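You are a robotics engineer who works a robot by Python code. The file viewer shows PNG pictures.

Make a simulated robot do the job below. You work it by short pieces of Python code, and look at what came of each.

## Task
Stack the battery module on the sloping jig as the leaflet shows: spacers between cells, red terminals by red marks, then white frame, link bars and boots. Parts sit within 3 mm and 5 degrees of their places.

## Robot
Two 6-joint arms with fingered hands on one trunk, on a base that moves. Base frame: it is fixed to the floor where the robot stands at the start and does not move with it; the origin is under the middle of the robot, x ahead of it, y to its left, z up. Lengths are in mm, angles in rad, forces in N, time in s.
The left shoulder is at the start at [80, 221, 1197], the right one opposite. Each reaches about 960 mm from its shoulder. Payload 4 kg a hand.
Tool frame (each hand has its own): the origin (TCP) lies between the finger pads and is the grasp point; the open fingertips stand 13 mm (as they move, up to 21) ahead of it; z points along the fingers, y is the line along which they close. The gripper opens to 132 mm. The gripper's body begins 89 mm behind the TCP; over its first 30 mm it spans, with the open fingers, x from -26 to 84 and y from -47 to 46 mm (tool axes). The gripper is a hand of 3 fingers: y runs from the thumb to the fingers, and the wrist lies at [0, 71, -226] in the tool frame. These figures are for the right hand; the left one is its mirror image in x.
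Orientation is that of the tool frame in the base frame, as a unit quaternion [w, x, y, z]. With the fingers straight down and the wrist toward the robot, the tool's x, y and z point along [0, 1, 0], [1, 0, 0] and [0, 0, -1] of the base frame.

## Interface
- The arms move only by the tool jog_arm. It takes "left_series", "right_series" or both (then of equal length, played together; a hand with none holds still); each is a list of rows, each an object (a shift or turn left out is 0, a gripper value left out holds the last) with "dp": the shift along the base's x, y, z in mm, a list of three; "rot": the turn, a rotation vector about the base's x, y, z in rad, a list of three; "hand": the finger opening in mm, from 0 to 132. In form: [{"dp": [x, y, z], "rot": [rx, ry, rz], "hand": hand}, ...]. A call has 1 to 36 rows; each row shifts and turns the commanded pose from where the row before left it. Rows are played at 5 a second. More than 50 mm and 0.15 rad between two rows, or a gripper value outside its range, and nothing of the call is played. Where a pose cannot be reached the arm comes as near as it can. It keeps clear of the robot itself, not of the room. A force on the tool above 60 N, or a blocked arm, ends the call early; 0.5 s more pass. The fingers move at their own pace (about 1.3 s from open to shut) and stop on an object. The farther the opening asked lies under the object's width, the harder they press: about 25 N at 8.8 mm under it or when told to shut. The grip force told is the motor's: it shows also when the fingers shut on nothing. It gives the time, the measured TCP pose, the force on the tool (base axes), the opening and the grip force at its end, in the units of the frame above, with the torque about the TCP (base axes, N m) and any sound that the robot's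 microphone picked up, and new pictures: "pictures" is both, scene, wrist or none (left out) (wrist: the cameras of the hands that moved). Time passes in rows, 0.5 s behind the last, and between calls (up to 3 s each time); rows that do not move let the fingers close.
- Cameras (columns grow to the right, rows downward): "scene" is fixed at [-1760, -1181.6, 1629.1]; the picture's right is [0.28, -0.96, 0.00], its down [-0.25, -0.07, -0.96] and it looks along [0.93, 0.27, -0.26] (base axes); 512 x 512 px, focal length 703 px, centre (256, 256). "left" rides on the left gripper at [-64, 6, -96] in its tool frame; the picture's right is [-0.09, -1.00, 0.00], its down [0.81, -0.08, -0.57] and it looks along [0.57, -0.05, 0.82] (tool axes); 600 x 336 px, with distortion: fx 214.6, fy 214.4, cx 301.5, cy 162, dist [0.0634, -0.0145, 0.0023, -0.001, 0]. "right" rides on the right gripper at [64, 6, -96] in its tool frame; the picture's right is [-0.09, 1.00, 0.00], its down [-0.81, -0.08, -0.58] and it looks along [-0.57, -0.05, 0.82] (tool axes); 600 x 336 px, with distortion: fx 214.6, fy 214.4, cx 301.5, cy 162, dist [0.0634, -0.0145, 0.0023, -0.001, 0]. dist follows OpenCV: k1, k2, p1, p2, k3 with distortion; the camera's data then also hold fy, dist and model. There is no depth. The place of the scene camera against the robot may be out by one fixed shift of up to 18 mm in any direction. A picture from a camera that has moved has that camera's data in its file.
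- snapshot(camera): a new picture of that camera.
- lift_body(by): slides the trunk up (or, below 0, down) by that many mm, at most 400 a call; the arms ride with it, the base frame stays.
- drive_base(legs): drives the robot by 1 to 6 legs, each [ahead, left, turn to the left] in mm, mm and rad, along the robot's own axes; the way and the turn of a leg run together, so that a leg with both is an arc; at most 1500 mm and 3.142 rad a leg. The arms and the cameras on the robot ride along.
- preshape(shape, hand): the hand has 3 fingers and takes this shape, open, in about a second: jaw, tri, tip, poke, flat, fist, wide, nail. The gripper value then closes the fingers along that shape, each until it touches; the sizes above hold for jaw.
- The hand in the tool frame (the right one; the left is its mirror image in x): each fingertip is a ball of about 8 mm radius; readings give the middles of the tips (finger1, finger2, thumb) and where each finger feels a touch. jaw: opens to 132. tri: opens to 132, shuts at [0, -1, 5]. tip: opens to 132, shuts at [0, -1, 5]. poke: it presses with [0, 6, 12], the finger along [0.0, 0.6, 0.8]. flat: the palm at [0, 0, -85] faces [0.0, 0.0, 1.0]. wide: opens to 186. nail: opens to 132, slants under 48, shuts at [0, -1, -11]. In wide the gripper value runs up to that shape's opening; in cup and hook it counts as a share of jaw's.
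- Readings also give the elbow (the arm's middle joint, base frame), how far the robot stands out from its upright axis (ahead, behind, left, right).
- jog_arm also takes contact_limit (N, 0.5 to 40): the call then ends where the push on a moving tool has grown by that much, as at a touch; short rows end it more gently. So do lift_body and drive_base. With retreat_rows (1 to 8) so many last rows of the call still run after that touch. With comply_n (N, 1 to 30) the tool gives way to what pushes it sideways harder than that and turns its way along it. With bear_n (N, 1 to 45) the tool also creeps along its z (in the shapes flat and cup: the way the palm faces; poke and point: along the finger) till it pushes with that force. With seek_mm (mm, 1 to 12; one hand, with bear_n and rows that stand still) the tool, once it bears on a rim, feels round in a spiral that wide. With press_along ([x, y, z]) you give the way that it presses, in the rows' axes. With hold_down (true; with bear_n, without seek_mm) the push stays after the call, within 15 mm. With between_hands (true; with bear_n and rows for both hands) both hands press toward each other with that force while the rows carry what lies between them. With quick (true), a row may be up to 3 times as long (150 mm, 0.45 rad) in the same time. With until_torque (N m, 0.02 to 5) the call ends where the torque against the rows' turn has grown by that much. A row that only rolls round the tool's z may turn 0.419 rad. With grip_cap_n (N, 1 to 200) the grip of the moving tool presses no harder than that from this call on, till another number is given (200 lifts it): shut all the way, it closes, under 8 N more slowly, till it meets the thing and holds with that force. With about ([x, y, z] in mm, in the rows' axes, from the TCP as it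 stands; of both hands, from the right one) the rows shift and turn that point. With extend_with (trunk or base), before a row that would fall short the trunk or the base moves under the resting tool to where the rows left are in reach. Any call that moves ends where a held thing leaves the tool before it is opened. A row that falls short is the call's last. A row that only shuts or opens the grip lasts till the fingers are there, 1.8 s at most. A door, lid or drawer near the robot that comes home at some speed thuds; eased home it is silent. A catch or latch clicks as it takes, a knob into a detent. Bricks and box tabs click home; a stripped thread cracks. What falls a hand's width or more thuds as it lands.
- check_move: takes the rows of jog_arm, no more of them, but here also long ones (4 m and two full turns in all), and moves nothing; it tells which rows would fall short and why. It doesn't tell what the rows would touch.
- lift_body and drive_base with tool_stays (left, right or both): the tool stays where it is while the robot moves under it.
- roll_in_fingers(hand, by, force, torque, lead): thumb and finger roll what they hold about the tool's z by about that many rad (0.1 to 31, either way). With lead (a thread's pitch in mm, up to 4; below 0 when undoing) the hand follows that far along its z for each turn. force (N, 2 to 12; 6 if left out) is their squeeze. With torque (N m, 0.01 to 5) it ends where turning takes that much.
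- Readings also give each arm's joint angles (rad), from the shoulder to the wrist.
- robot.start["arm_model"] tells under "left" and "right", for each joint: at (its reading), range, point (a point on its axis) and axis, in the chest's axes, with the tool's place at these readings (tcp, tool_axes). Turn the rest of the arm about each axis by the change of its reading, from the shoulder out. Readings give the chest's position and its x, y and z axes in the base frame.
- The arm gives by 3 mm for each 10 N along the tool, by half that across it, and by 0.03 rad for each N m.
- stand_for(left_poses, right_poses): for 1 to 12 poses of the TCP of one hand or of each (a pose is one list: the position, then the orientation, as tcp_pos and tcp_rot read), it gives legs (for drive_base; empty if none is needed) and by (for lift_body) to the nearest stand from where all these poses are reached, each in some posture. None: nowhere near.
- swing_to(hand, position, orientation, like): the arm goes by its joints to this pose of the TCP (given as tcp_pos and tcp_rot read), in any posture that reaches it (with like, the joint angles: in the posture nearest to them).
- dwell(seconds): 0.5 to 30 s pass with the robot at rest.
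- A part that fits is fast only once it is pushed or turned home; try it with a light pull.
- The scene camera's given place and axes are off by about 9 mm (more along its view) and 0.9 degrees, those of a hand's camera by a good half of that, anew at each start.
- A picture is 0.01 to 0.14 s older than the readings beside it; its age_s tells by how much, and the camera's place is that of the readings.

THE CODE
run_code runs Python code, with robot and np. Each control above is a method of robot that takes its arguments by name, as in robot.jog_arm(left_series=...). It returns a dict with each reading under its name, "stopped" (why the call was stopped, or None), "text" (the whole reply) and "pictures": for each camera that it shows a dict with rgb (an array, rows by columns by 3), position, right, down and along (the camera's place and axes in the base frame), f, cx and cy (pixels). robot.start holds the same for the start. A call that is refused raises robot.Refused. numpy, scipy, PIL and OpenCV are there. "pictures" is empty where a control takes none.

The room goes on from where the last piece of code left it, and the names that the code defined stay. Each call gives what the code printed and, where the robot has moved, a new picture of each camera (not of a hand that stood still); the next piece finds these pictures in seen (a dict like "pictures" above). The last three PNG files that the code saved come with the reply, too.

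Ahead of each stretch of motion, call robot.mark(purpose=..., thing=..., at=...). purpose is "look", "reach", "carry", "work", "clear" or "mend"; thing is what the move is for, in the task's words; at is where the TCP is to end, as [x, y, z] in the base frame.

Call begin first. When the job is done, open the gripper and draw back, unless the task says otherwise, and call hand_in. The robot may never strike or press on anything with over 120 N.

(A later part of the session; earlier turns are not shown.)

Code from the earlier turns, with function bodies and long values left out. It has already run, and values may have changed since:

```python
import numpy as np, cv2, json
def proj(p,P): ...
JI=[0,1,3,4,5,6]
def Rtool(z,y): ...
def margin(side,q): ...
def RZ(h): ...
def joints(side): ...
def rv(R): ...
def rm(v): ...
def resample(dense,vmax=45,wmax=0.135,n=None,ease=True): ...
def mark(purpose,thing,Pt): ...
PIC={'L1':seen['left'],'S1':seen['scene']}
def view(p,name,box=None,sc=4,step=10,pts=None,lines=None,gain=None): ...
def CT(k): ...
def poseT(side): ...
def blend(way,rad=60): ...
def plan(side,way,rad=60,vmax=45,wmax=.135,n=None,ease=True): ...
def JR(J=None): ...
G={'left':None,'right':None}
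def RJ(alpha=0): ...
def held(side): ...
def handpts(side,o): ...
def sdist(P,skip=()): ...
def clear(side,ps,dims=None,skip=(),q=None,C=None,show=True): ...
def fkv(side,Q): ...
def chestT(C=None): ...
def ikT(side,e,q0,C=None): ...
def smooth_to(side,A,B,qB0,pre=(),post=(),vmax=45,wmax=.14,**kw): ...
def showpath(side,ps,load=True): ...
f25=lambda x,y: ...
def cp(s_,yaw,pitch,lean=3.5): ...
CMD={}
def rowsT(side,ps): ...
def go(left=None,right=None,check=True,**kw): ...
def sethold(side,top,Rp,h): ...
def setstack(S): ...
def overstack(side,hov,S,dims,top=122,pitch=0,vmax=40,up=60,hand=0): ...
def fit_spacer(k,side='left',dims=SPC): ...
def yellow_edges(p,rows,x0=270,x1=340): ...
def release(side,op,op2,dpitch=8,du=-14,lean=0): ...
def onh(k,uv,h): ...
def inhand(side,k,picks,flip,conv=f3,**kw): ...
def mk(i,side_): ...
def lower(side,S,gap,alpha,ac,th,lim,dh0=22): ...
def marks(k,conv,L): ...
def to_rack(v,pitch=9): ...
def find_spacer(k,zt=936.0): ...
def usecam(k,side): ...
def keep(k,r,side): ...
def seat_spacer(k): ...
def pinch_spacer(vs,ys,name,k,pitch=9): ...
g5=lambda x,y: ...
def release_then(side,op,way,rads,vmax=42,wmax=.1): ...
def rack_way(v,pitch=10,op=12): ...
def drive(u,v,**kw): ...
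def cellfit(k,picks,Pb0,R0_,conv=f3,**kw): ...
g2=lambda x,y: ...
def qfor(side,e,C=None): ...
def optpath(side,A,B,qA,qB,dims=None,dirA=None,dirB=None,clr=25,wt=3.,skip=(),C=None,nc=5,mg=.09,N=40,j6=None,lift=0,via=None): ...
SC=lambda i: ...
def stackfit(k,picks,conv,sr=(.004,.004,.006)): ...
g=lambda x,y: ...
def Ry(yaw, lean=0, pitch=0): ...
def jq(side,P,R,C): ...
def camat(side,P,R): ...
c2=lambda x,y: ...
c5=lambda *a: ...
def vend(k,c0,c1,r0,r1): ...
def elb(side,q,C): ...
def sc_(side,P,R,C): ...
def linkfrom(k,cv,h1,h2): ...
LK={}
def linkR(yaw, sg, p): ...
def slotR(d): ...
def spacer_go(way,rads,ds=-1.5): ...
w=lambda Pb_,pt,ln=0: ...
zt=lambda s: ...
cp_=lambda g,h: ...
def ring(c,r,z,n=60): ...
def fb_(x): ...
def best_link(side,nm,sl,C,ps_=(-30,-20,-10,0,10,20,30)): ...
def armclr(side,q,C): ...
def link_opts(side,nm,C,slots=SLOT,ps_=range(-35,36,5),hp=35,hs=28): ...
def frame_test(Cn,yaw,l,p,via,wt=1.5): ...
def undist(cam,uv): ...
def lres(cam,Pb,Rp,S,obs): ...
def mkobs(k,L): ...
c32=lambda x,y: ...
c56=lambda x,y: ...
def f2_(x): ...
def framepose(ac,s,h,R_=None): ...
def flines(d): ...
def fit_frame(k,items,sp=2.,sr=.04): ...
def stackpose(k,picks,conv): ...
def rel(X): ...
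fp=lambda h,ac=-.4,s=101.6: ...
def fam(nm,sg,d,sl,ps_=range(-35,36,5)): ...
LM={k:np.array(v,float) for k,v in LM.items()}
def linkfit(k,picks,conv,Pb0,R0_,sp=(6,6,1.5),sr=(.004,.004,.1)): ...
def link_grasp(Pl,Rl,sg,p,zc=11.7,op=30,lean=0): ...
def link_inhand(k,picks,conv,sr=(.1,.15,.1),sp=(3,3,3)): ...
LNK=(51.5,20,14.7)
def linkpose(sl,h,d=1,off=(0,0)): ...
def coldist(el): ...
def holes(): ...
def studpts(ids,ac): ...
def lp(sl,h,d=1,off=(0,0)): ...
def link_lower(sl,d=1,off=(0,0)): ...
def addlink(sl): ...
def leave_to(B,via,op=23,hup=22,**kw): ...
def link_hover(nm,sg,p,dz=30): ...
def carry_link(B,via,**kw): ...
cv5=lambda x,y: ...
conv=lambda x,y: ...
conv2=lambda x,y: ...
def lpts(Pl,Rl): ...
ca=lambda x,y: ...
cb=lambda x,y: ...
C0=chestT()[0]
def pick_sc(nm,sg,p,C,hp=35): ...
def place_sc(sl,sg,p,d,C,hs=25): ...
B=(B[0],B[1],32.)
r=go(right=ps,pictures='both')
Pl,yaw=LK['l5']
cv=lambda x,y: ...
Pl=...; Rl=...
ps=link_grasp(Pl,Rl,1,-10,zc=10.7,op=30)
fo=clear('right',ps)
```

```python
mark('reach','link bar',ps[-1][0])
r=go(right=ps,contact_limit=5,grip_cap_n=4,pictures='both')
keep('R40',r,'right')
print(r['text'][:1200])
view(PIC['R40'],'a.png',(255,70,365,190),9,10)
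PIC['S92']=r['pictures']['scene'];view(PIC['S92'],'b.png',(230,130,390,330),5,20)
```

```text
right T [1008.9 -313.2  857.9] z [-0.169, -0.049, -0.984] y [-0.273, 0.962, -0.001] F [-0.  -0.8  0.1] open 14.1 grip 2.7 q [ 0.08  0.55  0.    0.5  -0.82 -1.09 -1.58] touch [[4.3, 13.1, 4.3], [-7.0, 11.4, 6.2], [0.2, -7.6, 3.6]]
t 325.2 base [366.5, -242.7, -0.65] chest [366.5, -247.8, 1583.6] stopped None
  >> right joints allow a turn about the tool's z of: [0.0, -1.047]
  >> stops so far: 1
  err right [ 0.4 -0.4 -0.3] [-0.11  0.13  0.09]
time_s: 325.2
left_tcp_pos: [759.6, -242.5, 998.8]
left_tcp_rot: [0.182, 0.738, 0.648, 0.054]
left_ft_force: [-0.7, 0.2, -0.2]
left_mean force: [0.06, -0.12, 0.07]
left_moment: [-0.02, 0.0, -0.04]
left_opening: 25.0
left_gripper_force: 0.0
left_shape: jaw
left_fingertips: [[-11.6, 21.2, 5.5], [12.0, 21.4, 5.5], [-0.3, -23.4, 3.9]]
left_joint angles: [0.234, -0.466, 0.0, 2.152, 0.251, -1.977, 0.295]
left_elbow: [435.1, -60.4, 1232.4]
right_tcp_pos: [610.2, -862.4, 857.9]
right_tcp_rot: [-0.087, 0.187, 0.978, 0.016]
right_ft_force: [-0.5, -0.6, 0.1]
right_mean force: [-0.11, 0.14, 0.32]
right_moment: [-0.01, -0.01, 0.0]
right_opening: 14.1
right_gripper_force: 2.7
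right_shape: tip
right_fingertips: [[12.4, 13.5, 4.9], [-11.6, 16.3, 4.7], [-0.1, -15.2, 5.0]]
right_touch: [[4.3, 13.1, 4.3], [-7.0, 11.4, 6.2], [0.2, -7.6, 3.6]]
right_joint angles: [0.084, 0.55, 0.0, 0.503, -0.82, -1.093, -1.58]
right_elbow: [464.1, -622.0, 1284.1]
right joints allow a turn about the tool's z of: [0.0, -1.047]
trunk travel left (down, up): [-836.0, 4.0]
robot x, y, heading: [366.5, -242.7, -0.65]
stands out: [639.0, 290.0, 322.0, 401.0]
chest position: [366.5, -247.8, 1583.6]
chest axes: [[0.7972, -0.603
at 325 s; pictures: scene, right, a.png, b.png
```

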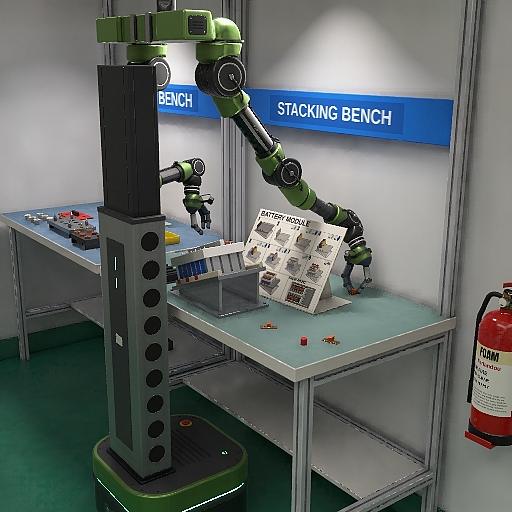

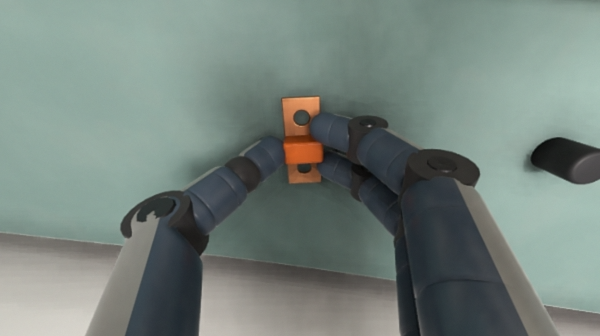

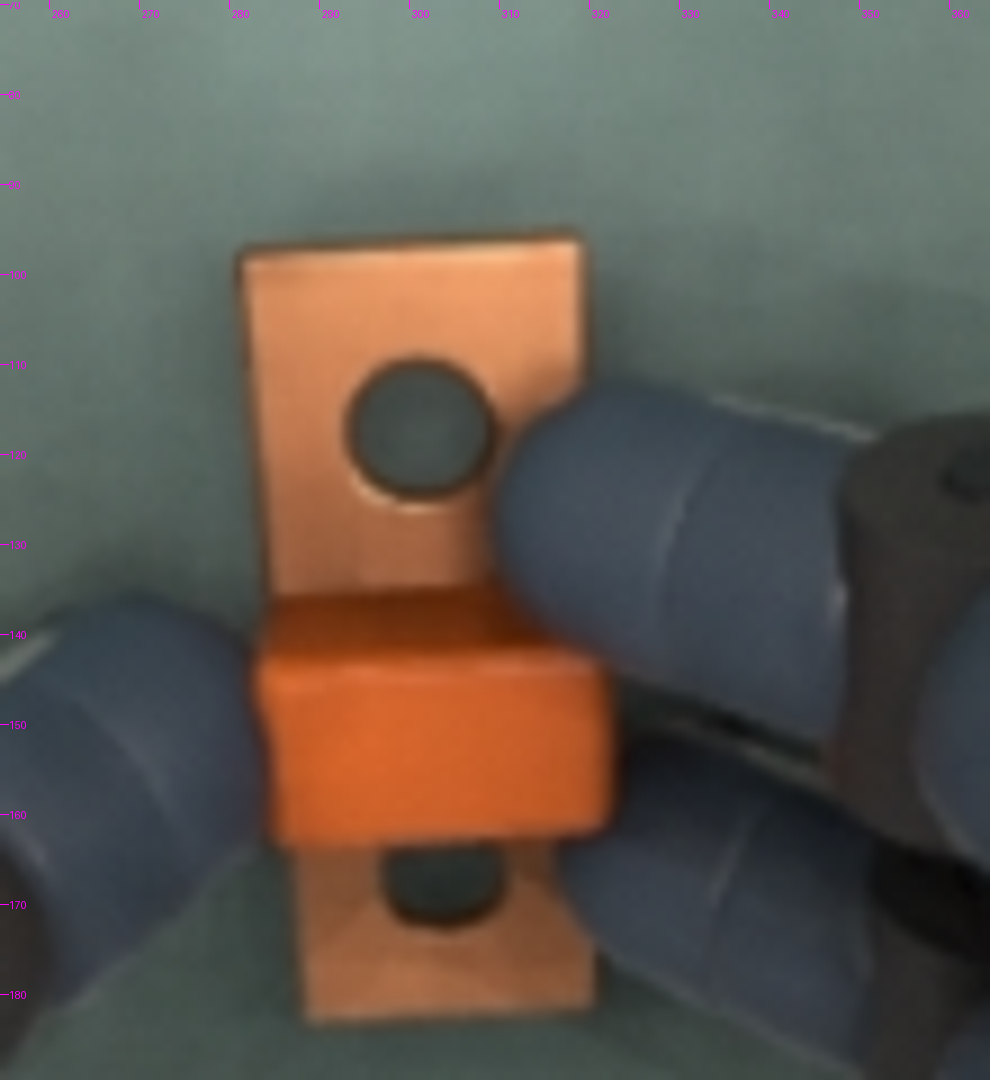

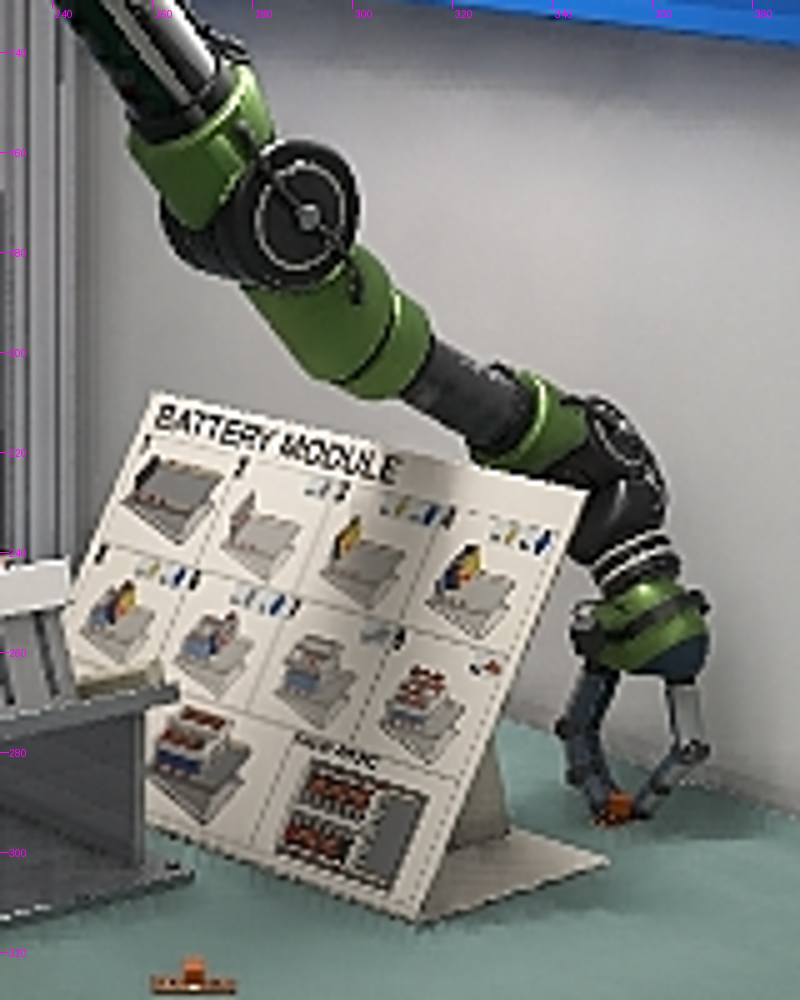

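```python
cv=lambda x,y:(x/9+254.5,y/9+69.5)
P,R=poseT('right');G['right']=(R.T@(Pl-P),R.T@Rl);print(G['right'][0])
link_inhand('R40',{'c-r':(243,258),'c-l':(582,240),'h-':(421,432),'b-r':(270,598),'t-r':(260,662),'t-l':(613,655),'t+r':(277,847),'t+l':(612,830),'c+r':(305,1025),'c+l':(595,1005)},cv,sr=(.02,.02,.05),sp=(3,3,1))
C0=chestT()[0]
ql=joints('left');print('left elbow/wrist',elb('left',ql,C0))
for C in (C0,np.array([370,0,1583.]),np.array([340,0,1583.]),np.array([300,0,1583.])):
    o=[]
    for h in (92,113,125):
        e=linkpose('12',h,-1);a,q=sc_('right',e[0],e[1],C);o.append('%.2f'%a)
    print(C,o,q.round(2),elb('right',q,C)[:2],'left wrist',elb('left',ql,C)[1])
    for nm in('l1','l3'):
        print('   ',nm,[(sg,p,round(pick_sc(nm,sg,p,C)[0],2)) for sg in(1,-1) for p in(-10,-5,0,5,10) if pick_sc(nm,sg,p,C)[0]>0])
```

```text
[-1.26  1.56 15.94]
pnp shift [ 1.05  0.34 -0.37] rot deg [-1.19  0.98 -1.88] rms px 0.39
in tool [-2.41  1.95 16.11] long axis [-0.99 -0.04 -0.16] normal [ 0.16  0.02 -0.99]
left elbow/wrist (array([ 388.11,  215.78, 1231.57]), array([ 722.79,  295.56, 1234.2 ]), np.float64(100.41266723279507))
[ 441.63   26.3  1583.6 ] ['0.13', '0.09', '0.06'] [-1.44 -0.06  0.    1.77 -0.81 -1.95 -2.16] (array([ 521.02, -179.47, 1207.32]), array([ 566.44,  161.47, 1218.68])) left wrist [ 722.79  295.56 1234.2 ]
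    l1 [(1, -10, np.float64(0.1)), (1, -5, np.float64(0.08)), (1, 0, np.float64(0.06)), (1, 5, np.float64(0.03)), (1, 10, np.float64(0.0))]
    l3 [(1, -10, np.float64(0.41)), (1, -5, np.float64(0.42)), (1, 0, np.float64(0.43)), (1, 5, np.float64(0.42)), (1, 10, np.float64(0.38)), (-1, -10, np.float64(0.58)), (-1, -5, np.float64(0.53)), (-1, 0, np.float64(0.47)), (-1, 5, np.float64(0.43)), (-1, 10, np.float64(0.39))]
[ 370.    0. 1583.] ['0.26', '0.21', '0.19'] [-1.27  0.05  0.    1.65 -0.82 -1.82 -2.27] (array([ 464.14, -167.  , 1210.72]), array([ 566.26,  161.53, 1218.79])) left wrist [ 651.16  269.26 1233.6 ]
    l1 [(1, -10, np.float64(0.28)), (1, -5, np.float64(0.25)), (1, 0, np.float64(0.21)), (1, 5, np.float64(0.17)), (1, 10, np.float64(0.13)), (-1, 10, np.float64(0.18))]
    l3 [(1, -10, np.float64(0.62)), (1, -5, np.float64(0.62)), (1, 0, np.float64(0.57)), (1, 5, np.float64(0.52)), (1, 10, np.float64(0.47)), (-1, -10, np.float64(0.46)), (-1, -5, np.float64(0.42)), (-1, 0, np.float64(0.38)), (-1, 5, np.float64(0.34)), (-1, 10, np.float64(0.31))]
[ 340.    0. 1583.] ['0.31', '0.27', '0.24'] [-1.2   0.08  0.    1.62 -0.82 -1.76 -2.31] (array([ 441.43, -159.09, 1212.37]), array([ 566.2 ,  161.56, 1218.85])) left wrist [ 621.16  269.26 1233.6 ]
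    l1 [(1, -10, np.float64(0.32)), (1, -5, np.float64(0.31)), (1, 0, np.float64(0.26)), (1, 5, np.float64(0.22)), (1, 10, np.float64(0.17)), (-1, 0, np.float64(0.06)), (-1, 5, np.float64(0.23)), (-1, 10, np.float64(0.39))]
    l3 [(1, -10, np.float64(0.69)), (1, -5, np.float64(0.68)), (1, 0, np.float64(0.62)), (1, 5, np.float64(0.57)), (1, 10, np.float64(0.52)), (-1, -10, np.float64(0.44)), (-1, -5, np.float64(0.4)), (-1, 0, np.float64(0.36)), (-1, 5, np.float64(0.33)), (-1, 10, np.float64(0.31))]
[ 300.    0. 1583.] ['0.38', '0.34', '0.31'] [-1.11  0.12  0.    1.57 -0.82 -1.69 -2.37] (array([ 413.85, -146.99, 1215.66]), array([ 566.12,  161.61, 1218.92])) left wrist [ 581.16  269.26 1233.6 ]
    l1 [(1, -10, np.float64(0.3)), (1, -5, np.float64(0.39)), (1, 0, np.float64(0.33)), (1, 5, np.float64(0.28)), (1, 10, np.float64(0.23)), (-1, -10, np.float64(0.08)), (-1, -5, np.float64(0.22)), (-1, 0, np.float64(0.39)), (-1, 5, np.float64(0.39)), (-1, 10, np.float64(0.33))]
    l3 [(1, -10, np.float64(0.78)), (1, -5, np.float64(0.75)), (1, 0, np.float64(0.67)), (1, 5, np.float64(0.56)), (1, 10, np.float64(0.43)), (-1, -10, np.float64(0.42)), (-1, -5, np.float64(0.38)), (-1, 0, np.float64(0.36)), (-1, 5, np.float64(0.28))]
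at 325 s; pictures: none, as the robot has not moved
```

```python
B=linkpose('12',115,-1)
P,R=poseT('right');CMD.pop('right',None)
A=(P+[0,0,8],R,0)
ps=smooth_to('right',A,B,qfor('right',B),dims=LNK,dirA=[0,.05,1],dirB=-JR()[:,2]+[0,.25,0],clr=32,wt=.4,nc=6,via=[(1010,-300,1000),(960,-270,1150),(820,-170,1180),(680,-10,1100)],vmax=45,wmax=.14,mg=.07)
showpath('right',ps);fo=clear('right',ps,LNK)
print([round(armclr('right',f[0],C0)[0]) for f in fo]);print([round(armclr('right',f[0],C0)[1]) for f in fo])
```

```text
1011,-316,879 t1; 1010,-317,922 t6; 1004,-303,962 t7; 998,-275,994 t5; 994,-248,1027 t2; 989,-228,1065 t4; 979,-211,1104 t6; 962,-193,1139 t8; 937,-169,1164 t8; 905,-142,1173 t7; 871,-115,1171 t6; 837,-89,1163 t5; 805,-62,1153 t5; 772,-37,1139 t6; 740,-14,1123 t7; 708,7,1104 t9; 677,28,1082 t10; 649,44,1054 t14; 635,50,1025 t18; 633,49,1011 t21
right rows 20 worst margin (np.float64(0.07), 17) maxerr 0.0 q end [-1.44 -0.07  0.    1.76 -0.8  -1.93 -2.13] elbow [ 521. -182. 1207.] min elbow z 1207
h22:wall ARM7 p20:table m0.62 | h24:wall ARM17 p63:table m0.77 | h34:wall ARM33 p71:wall m0.69 | h39:leaflet p78:wall m0.63 | h43:wall p82:wall m0.55 | h45:wall p75:leaflet m0.44 | h49:leaflet p55:leaflet m0.32 | h48:leaflet p43:leaflet m0.21 | h53:leaflet p48:leaflet m0.12 | h51:leaflet p49:leaflet m0.08 | h50:leaflet p45:leaflet m0.07 | h55:leaflet p49:leaflet m0.08 | h70:leaflet p70:leaflet m0.08 | h87:leaflet p92:leaflet m0.08 | h105:leaflet p112:leaflet m0.08 | h96:lk34 p92:frameS m0.07 | h72:lk34 p66:lk34 m0.07 | h52:studs p44:lk34 m0.07 | h27:studs p23:studs m0.07 | h13:studs p11:studs m0.08
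[65, 82, 101, 118, 137, 161, 184, 205, 222, 240, 257, 274, 287, 298, 307, 320, 335, 347, 343, 336]
[78, 83, 99, 113, 119, 122, 128, 141, 168, 210, 257, 302, 344, 384, 423, 461, 496, 526, 541, 541]
at 325 s; pictures: none, as the robot has not moved
```

```python
mark('carry','link bar 1-2',B[0])
r=go(right=ps,pictures='both')
keep('R41',r,'right')
print([l for l in r['text'].split('\n') if 'right_fingertips' in l])
view(PIC['R41'],'a.png',(255,70,365,190),9,10)
view(PIC['R41'],'b.png',(220,0,500,220),5,20)
```

```text
right T [ 632.9   50.2 1011.4] z [-0.017, -0.492, -0.871] y [-0.999, -0.03, 0.036] F [-0.7 -0.1  0.1] open 11.6 grip 3.1 q [-1.44 -0.07  0.    1.76 -0.8  -1.94 -2.13] touch [[7.3, 14.0, 3.5], [-4.5, 15.9, 5.0], [0.1, -5.3, 4.2]]
t 330.3 base [366.4, -242.6, -0.65] chest [366.7, -246.3, 1583.7] stopped None
  >> right joints allow a turn about the tool's z of: [0.0, -0.873]
  >> stops so far: 1
  err right [-0.9  0.3 -0.4] [ 0.18  0.3  -0.22]
['right_fingertips: [[11.5, 12.1, 4.8], [-11.6, 16.3, 4.7], [-0.4, -13.1, 3.8]]']
at 330 s; pictures: scene, right, a.png, b.png
```

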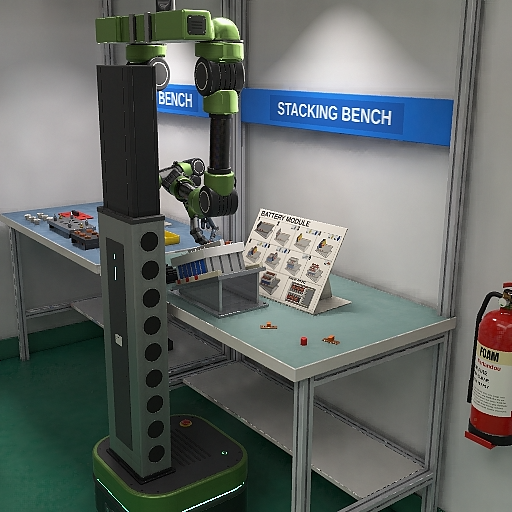

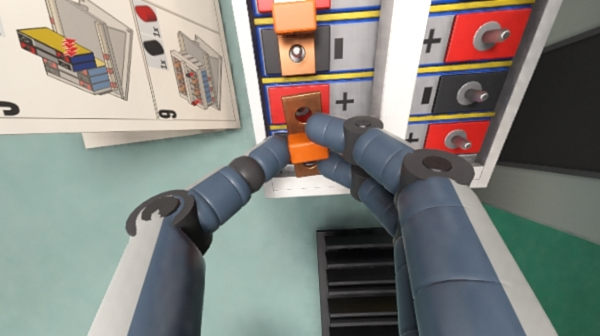

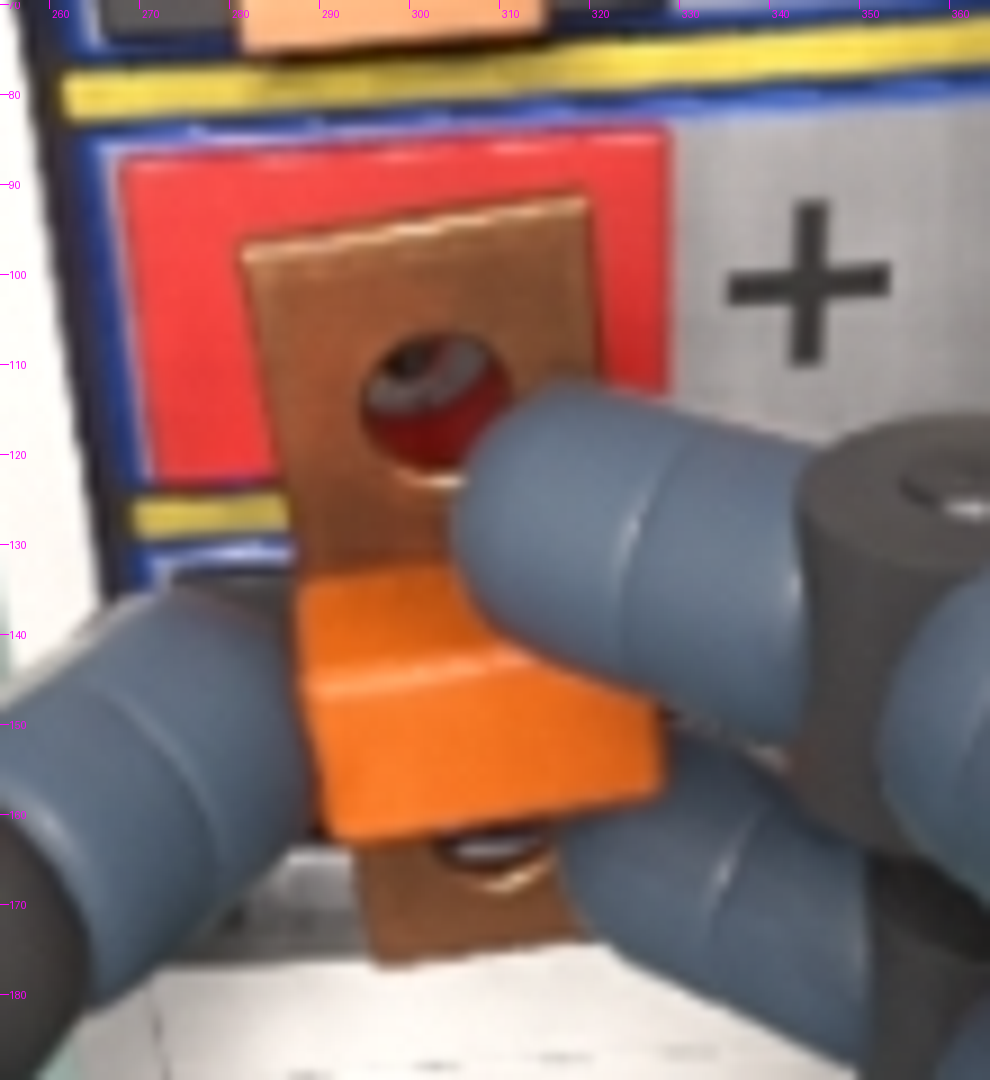

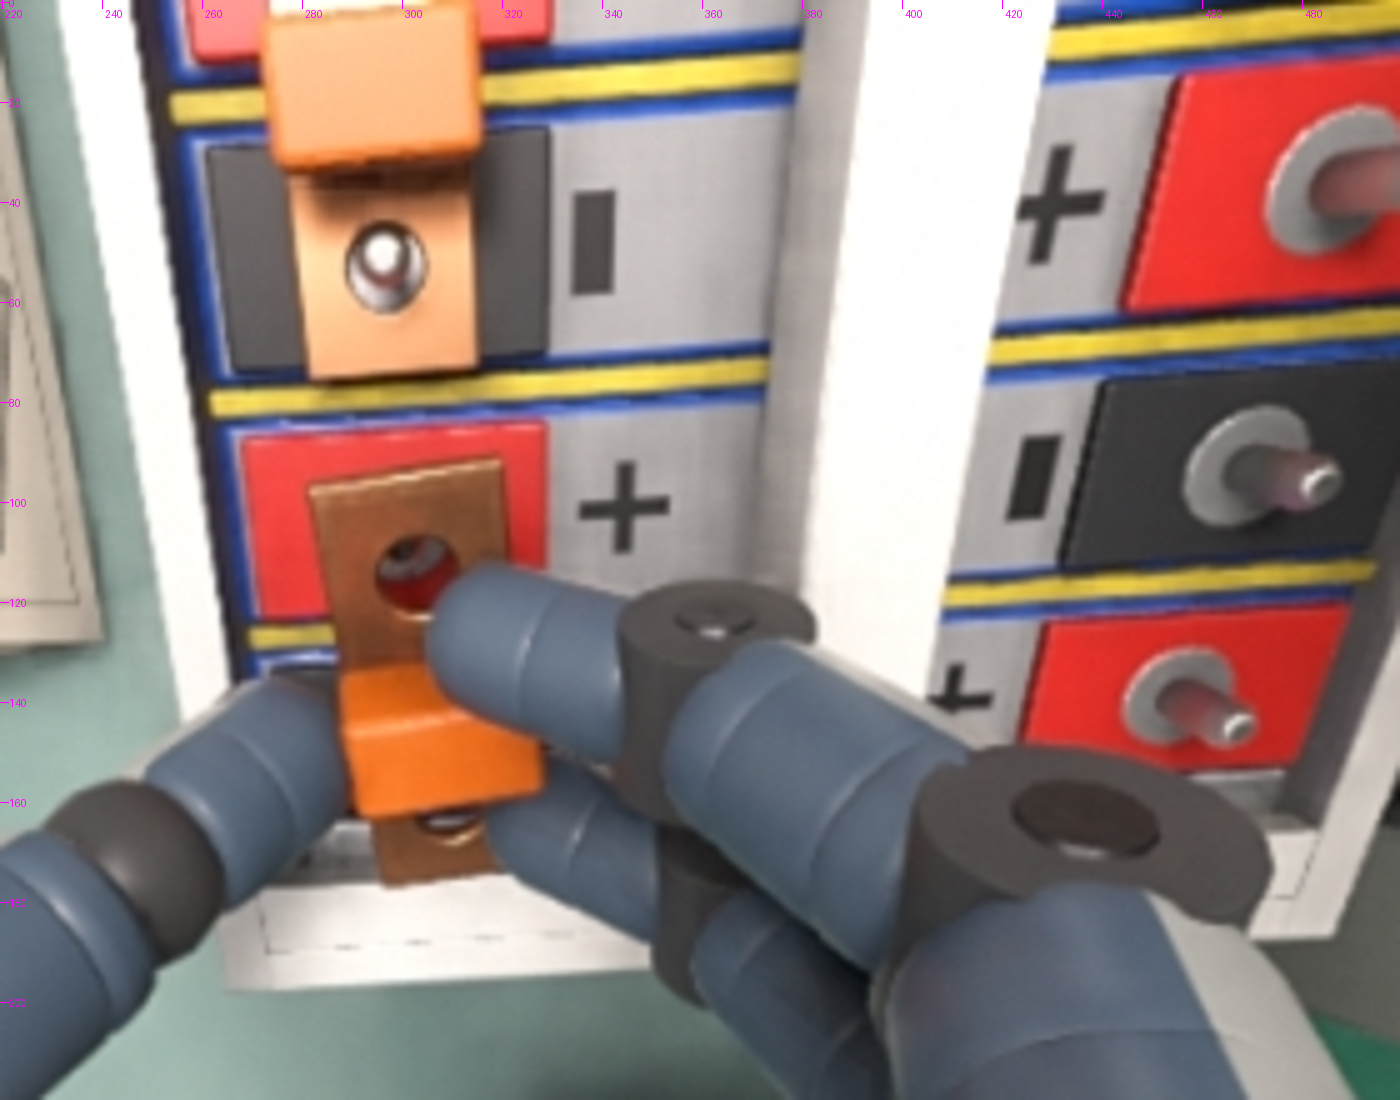

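```python
link_inhand('R41',{'c-r':(243,255),'c-l':(588,205),'h-':(437,408),'b-r':(297,585),'t-r':(303,695),'t+r':(332,842),'t+l':(665,790),'c+r':(378,968)},cv,sr=(.2,.25,.15))
PS,RS=stackpose('R41',{'3minus':(593,242),'2plus':(624,507),'3pr':(1327,180),'2pb':(1247,466),'1pr':(1180,696),'2rir':(547,422),'2minus':(1034,478),'3plus':(1052,204)},conv2)
def holes(d=1):
    Pb,Rp=held('right');print('holes (bottom)',[rel(Pb+Rp@[x*d,0,0]).round(1).tolist() for x in(15,-15)],'link roll/pitch/yaw',np.degrees(rv(slotR(d).T@RJ()@RS.T@Rp)).round(1))
holes(-1)
C0=chestT()[0]
for h in (17,5,-1.5):
    e=lp('12',h,-1);print(e[0],jq('right',e[0],e[1],C0),qfor('right',e), np.degrees(rv(e[1]@poseT('right')[1].T)))
```

```text
pnp shift [-2.95  2.12 -0.44] rot deg [-2.17  9.51  5.47] rms px 0.48
in tool [-0.13  4.29 17.01] long axis [-1.    0.05  0.01] normal [-0.01  0.06 -1.  ]
pnp shift [-0.62 -0.63  4.38] rot deg [ 0.23 -0.12  0.29] rms px 0.42
holes (bottom) [[50.5, 56.4, 26.1], [47.9, 26.9, 21.1]] link roll/pitch/yaw [-1.7  9.5  5.1]
[ 636.09   47.62 1009.26] m0.14 j4 1.87 j7 -2.00 [-1.38 -0.15  0.    1.87 -0.74 -1.87 -2.  ] [ 9.44 -0.09 -5.55]
[636.14  43.44 998.01] m0.16 j4 1.85 j7 -1.98 [-1.38 -0.16  0.    1.85 -0.73 -1.85 -1.98] [ 9.44 -0.09 -5.55]
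[636.17  41.18 991.92] m0.18 j4 1.84 j7 -1.97 [-1.38 -0.17  0.    1.84 -0.73 -1.83 -1.97] [ 9.44 -0.09 -5.55]
at 330 s; pictures: none, as the robot has not moved
```

```python
CMD.pop('right',None)
B=lp('12',17.5,-1)
ps=plan('right',[B],2,8,.07)
mark('carry','link bar 1-2',B[0])
r=go(right=ps,contact_limit=4,pictures='wrist')
keep('R42',r,'right')
print([l for l in r['text'].split('\n') if 'right_fingertips' in l])
view(PIC['R42'],'a.png',(255,70,365,190),9,10)
view(PIC['R42'],'b.png',(220,0,500,220),5,20)
```

```text
right T [ 636.3   46.2 1007.5] z [-0.052, -0.342, -0.938] y [-0.998, 0.062, 0.033] F [ 0.8 -0.8  0.5] open 11.5 grip 2.6 q [-1.39 -0.15  0.    1.87 -0.74 -1.88 -2.  ] touch [[7.6, 13.7, 3.8], [-5.4, 16.2, 4.8], [-0.1, -5.3, 4.0]]
t 331.4 base [366.5, -242.7, -0.65] chest [364.7, -246.3, 1582.6] stopped None
  >> right joints allow a turn about the tool's z of: [0.175, -1.047]
  >> stops so far: 1
  err right [ 0.2 -1.6 -2.2] [-0.2  -0.23 -0.02]
['right_fingertips: [[11.5, 12.1, 4.8], [-11.6, 16.3, 4.7], [-0.4, -13.1, 3.8]]']
at 331 s; pictures: scene, right, a.png, b.png
```

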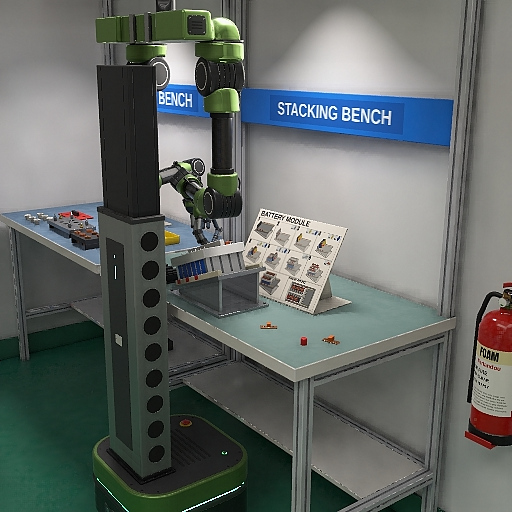

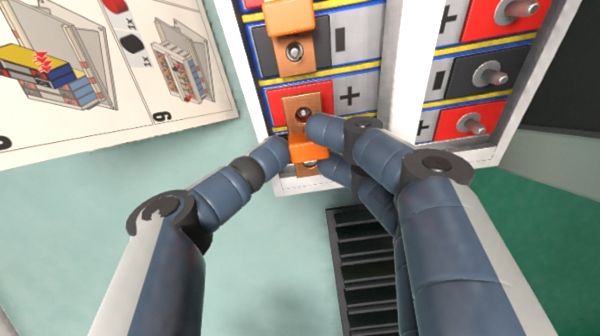

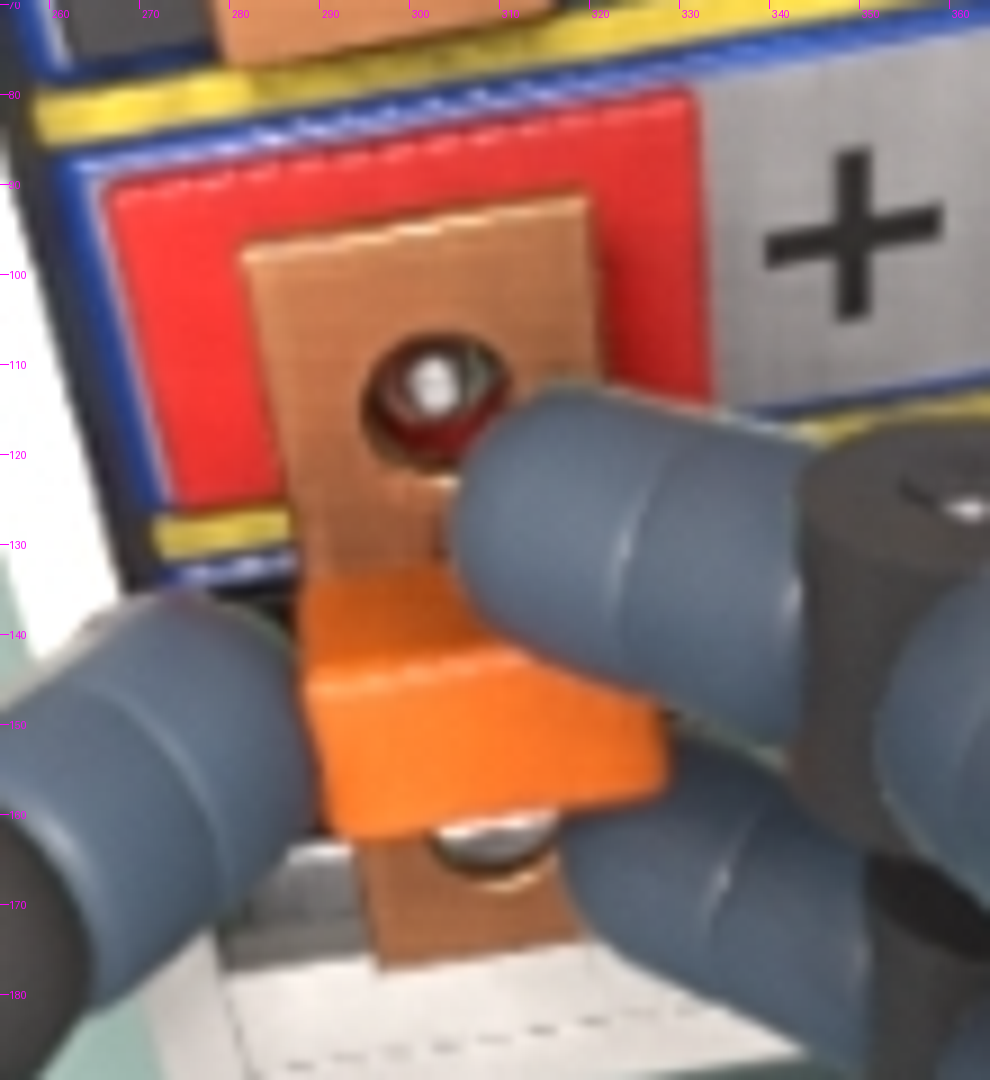

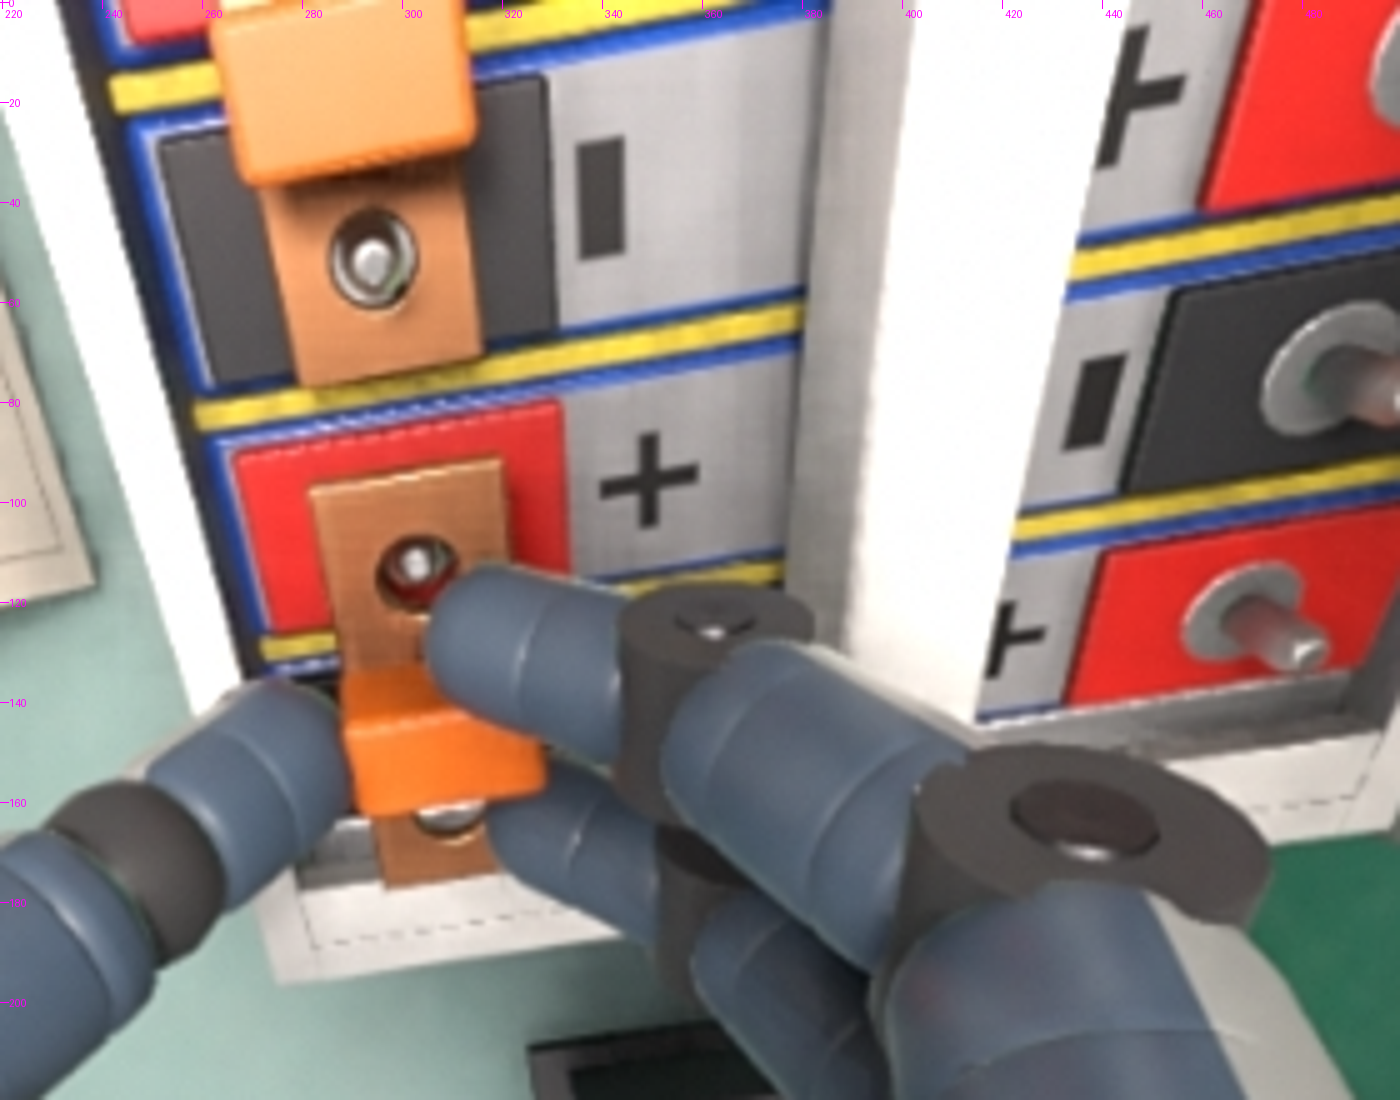

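```python
link_inhand('R42',{'c-r':(243,255),'c-l':(588,205),'h-':(437,406),'b-r':(297,585),'t-r':(303,695),'t+r':(332,842),'t+l':(668,790),'c+r':(378,970)},cv,sr=(.2,.25,.15))
PS,RS=stackpose('R42',{'3minus':(600,198),'2plus':(649,481),'2pb':(1335,368),'1pr':(1243,626),'2rir':(562,400),'2minus':(1095,402)},conv2)
holes(-1)
cam=CT('R42')
for i in (2,3):
    u=np.array(proj(cam,PS+RS@[52.5,-SC(i),13.9])).ravel();print(i,(u-[254.5,69.5])*9,(u-[219.5,-.5])*5)
```

```text
pnp shift [-0.1   0.01  0.22] rot deg [-0.13 -0.12  0.03] rms px 0.50
in tool [-0.03  4.31 16.79] long axis [-1.    0.05  0.01] normal [-0.01  0.06 -1.  ]
pnp shift [0.2  0.63 4.79] rot deg [ 0.22  0.16 -0.09] rms px 0.63
holes (bottom) [[51.6, 56.9, 16.6], [51.6, 26.9, 16.5]] link roll/pitch/yaw [-0.5  0.1  0.1]
2 [420.04 388.98] [408.35 566.1 ]
3 [ 339.72 -167.22] [363.73 257.1 ]
at 331 s; pictures: none, as the robot has not moved
```

```python
ps=link_lower('12',-1,off=(-.7,.2))
mark('carry','link bar 1-2',ps[-1][0])
showpath('right',ps)
r=go(right=ps,contact_limit=4,comply_n=1.5,pictures='wrist')
keep('R43',r,'right')
holes(-1)
print([l for l in r['text'].split('\n') if 'right_fingertips' in l])
view(PIC['R43'],'a.png',(255,70,365,190),9,10)
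```

```text
636,47,1006 t20; 636,46,1004 t20; 636,45,1001 t20; 636,44,999 t20; 636,43,996 t20; 636,42,994 t20; 636,41,991 t20
right T [635.8  40.3 992.8] z [-0.055, -0.339, -0.939] y [-0.997, 0.064, 0.035] F [-1.2  1.4  1.3] open 12.6 grip 3.5 q [-1.39 -0.16  0.    1.84 -0.73 -1.84 -1.96] touch [[9.8, 9.9, 6.7], [-6.1, 16.1, 6.4], [-0.1, -5.5, 3.4]]
t 333.5 base [366.4, -242.6, -0.65] chest [365.6, -246.5, 1583.4] stopped stopped in row 7 (right hand): the force on the tool changed by as much as was asked; the commanded pose now lies on the row's line, as far along as the tool got
  >> right joints allow a turn about the tool's z of: [0.175, -1.047]
  >> stops so far: 1
  >> stopped in row 7 (right hand): the force on the tool changed by as much as was asked; the commanded pose now lies on the row's line, as far along as the tool got
holes (bottom) [[50.1, 56.3, 1.5], [50.1, 26.3, 1.4]] link roll/pitch/yaw [-0.4  0.2  0.1]
['right_fingertips: [[12.0, 12.6, 3.8], [-11.6, 16.3, 4.7], [-0.2, -12.4, 3.2]]']
at 333 s; pictures: scene, right, a.png
```

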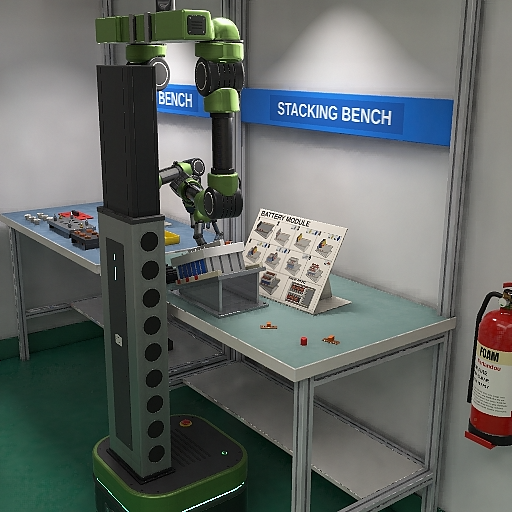

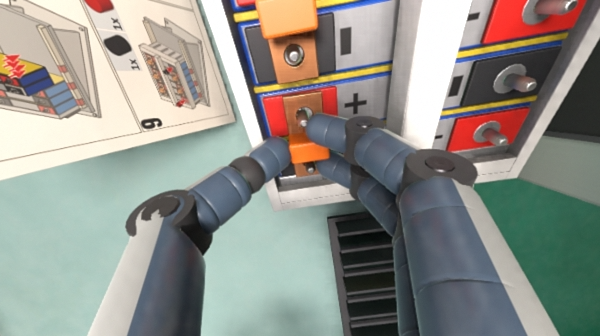

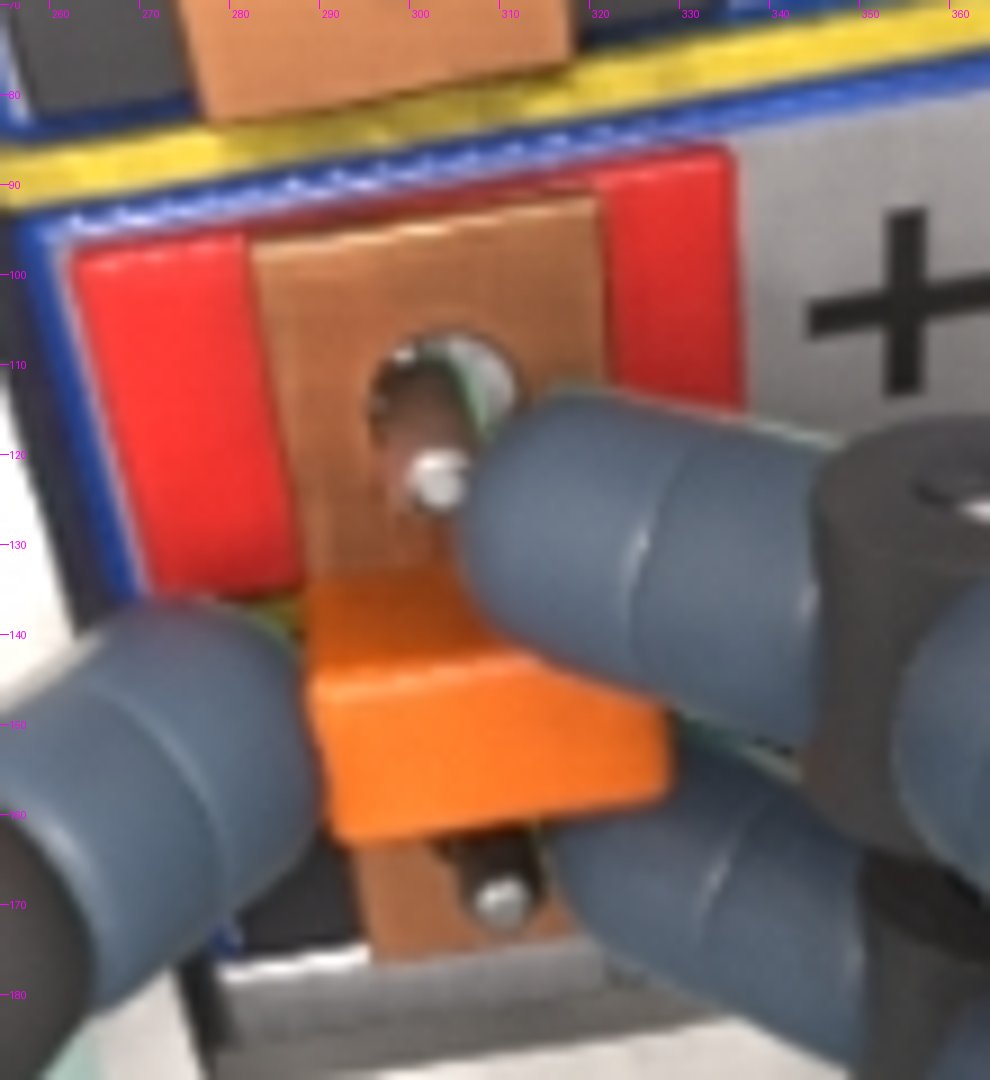

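```python
addlink('12')
CB=np.array([300,0,1583.]);C0=chestT()[0];sh=C0-CB;sh[2]=0
Bh=link_hover('l1',-1,-5,dz=30);print(Bh[0],jq('right',Bh[0],Bh[1],CB))
CMD.pop('right',None);P,R=poseT('right');M=JR()
P1=P+R[:,1]*2+M[:,2]*.8
rel_=[(P+R[:,1]*1,R,18.),(P1,R,22.)]
a_=resample(blend([(P1,R,22.),(P1+M@[0,0,22],R,24.)],8),11,.08,ease=False)
qA=ikT('right',a_[-1],joints('right'))[0];qB=qfor('right',Bh,CB)
print(qA,qB)
qm=qA+(qB-qA)*.3
p_,R_,_,_=fkv('right',qm[JI][None]);print(p_[0]+C0,R_[0][:,2],R_[0][:,1])
```

```text
[ 562.08 -392.23  892.19] m0.52 j4 1.73 j7 -1.25
[-1.4  -0.13  0.    1.88 -0.74 -1.9  -2.01] [ 0.45 -0.35  0.    1.73 -0.7  -1.48 -1.25]
[745.44 -50.25 974.85] [-0.13 -0.18 -0.98] [-0.76  0.65 -0.01]
at 333 s; pictures: none, as the robot has not moved
```

```python
Rm_=rm(rv(Bh[1]@R.T)*.3)@R
Rm_=Rtool([-.05,-.1,-1],Rm_[:,1]-np.array([-.05,-.1,-1])*(Rm_[:,1]@np.array([-.05,-.1,-1]))/1.0125)
Bm_=(np.array([690,-100,1105.]),Rm_,28.)
print(jq('right',Bm_[0],Bm_[1],C0))
d=optpath('right',a_[-1],Bm_,qA,qfor('right',Bm_),dirA=M@[0,.3,1],dirB=[.2,-1,.1],clr=30,wt=.25,nc=4)
ps=rel_+a_+resample(d,44,.14)
showpath('right',ps,False);fo=clear('right',ps)
# during the drive
for f in np.linspace(0,1,6):
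    H=handpts('right',28);dd,w=sdist(Bm_[0]-sh*f+H[:,:3]@Bm_[1].T,());dd-=H[:,3]
    PL,RL=poseT('left');H=handpts('left',25);d2,w2=sdist(PL-sh*f+H[:,:3]@RL.T,());d2-=H[:,3]
    print(round(dd.min()),w[dd.argmin()],round(d2.min()),w2[d2.argmin()])
```

```text
m0.04 j4 2.40 j7 -1.91
633,43,994 t20; 632,43,995 t20; 632,47,1005 t20; 632,51,1015 t20; 633,49,1025 t18; 643,28,1042 t12; 655,-3,1061 t9; 666,-35,1080 t6; 678,-69,1095 t3; 688,-96,1104 t3; 690,-100,1104 t5; 690,-100,1104 t6
right rows 12 worst margin (np.float64(0.04), 11) maxerr 0.0 q end [-0.89 -0.43  0.    2.41 -0.8  -1.97 -1.91] elbow [ 442. -289. 1227.] min elbow z 1207
h-4:studs m0.16 | h-3:studs m0.15 | h7:lk12 m0.13 | h17:lk12 m0.11 | h26:lk12 m0.09 | h35:studs m0.10 | h39:lk34 m0.10 | h46:lk56 m0.09 | h51:lk56 m0.16 | h59:studs m0.12 | h60:frameS m0.08 | h60:frameS m0.04
60 studs 136 table
53 studs 135 rack
43 barS 120 rack
37 barS 107 rack
38 barS 101 rack
45 barS 100 rack
at 333 s; pictures: none, as the robot has not moved
```

```python
zz=np.array([.08,-.06,-1.]);zz/=np.linalg.norm(zz);yy=Rm_[:,1]-zz*(Rm_[:,1]@zz)
Bm_=(np.array([697,-115,1108.]),Rtool(zz,yy),28.)
print(jq('right',Bm_[0],Bm_[1],C0))
d=optpath('right',a_[-1],Bm_,qA,qfor('right',Bm_),dirA=M@[0,.3,1],dirB=[.2,-1,.1],clr=30,wt=.15,nc=4)
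ps=rel_+a_+resample(d,44,.14)
showpath('right',ps,False);fo=clear('right',ps)
if min(margin('right',f[0]) for f in fo)>.06:
    mark('clear','link bar 1-2',Bm_[0])
    r=go(right=ps,pictures='wrist');keep('R44',r,'right')
    view(PIC['R44'],'a.png',(300,60,600,336),4,20)
```

```text
m0.11 j4 2.46 j7 -1.80
633,43,994 t20; 632,43,995 t20; 632,47,1005 t20; 632,51,1015 t20; 633,48,1022 t18; 646,24,1039 t13; 661,-8,1058 t10; 674,-41,1077 t7; 686,-75,1095 t6; 694,-102,1105 t5; 697,-115,1107 t6
right rows 11 worst margin (np.float64(0.09), 4) maxerr 0.0 q end [-0.9  -0.54  0.    2.46 -0.83 -1.84 -1.8 ] elbow [ 420. -319. 1242.] min elbow z 1207
h-4:studs m0.16 | h-3:studs m0.15 | h7:lk12 m0.13 | h17:lk12 m0.11 | h23:lk12 m0.09 | h31:lk34 m0.09 | h35:lk34 m0.09 | h41:lk56 m0.09 | h52:lk56 m0.11 | h58:frameS m0.12 | h56:frameS m0.10
right T [ 698.7 -117.6 1106.5] z [0.079, -0.057, -0.995] y [-0.754, 0.649, -0.097] F [ 0.3 -0.   0. ] open 26.8 grip 0.1 q [-0.9  -0.55  0.    2.46 -0.83 -1.83 -1.79] touch None
t 336.1 base [366.4, -242.6, -0.65] chest [364.8, -246.8, 1583.0] stopped None
  >> right joints allow a turn about the tool's z of: [0.175, -1.047]
  >> heard: thud
  >> stops so far: 1
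  err right [ 1.3 -1.9 -1.4] [ 0.14  0.03 -0.12]
at 336 s; pictures: scene, right, a.png
```

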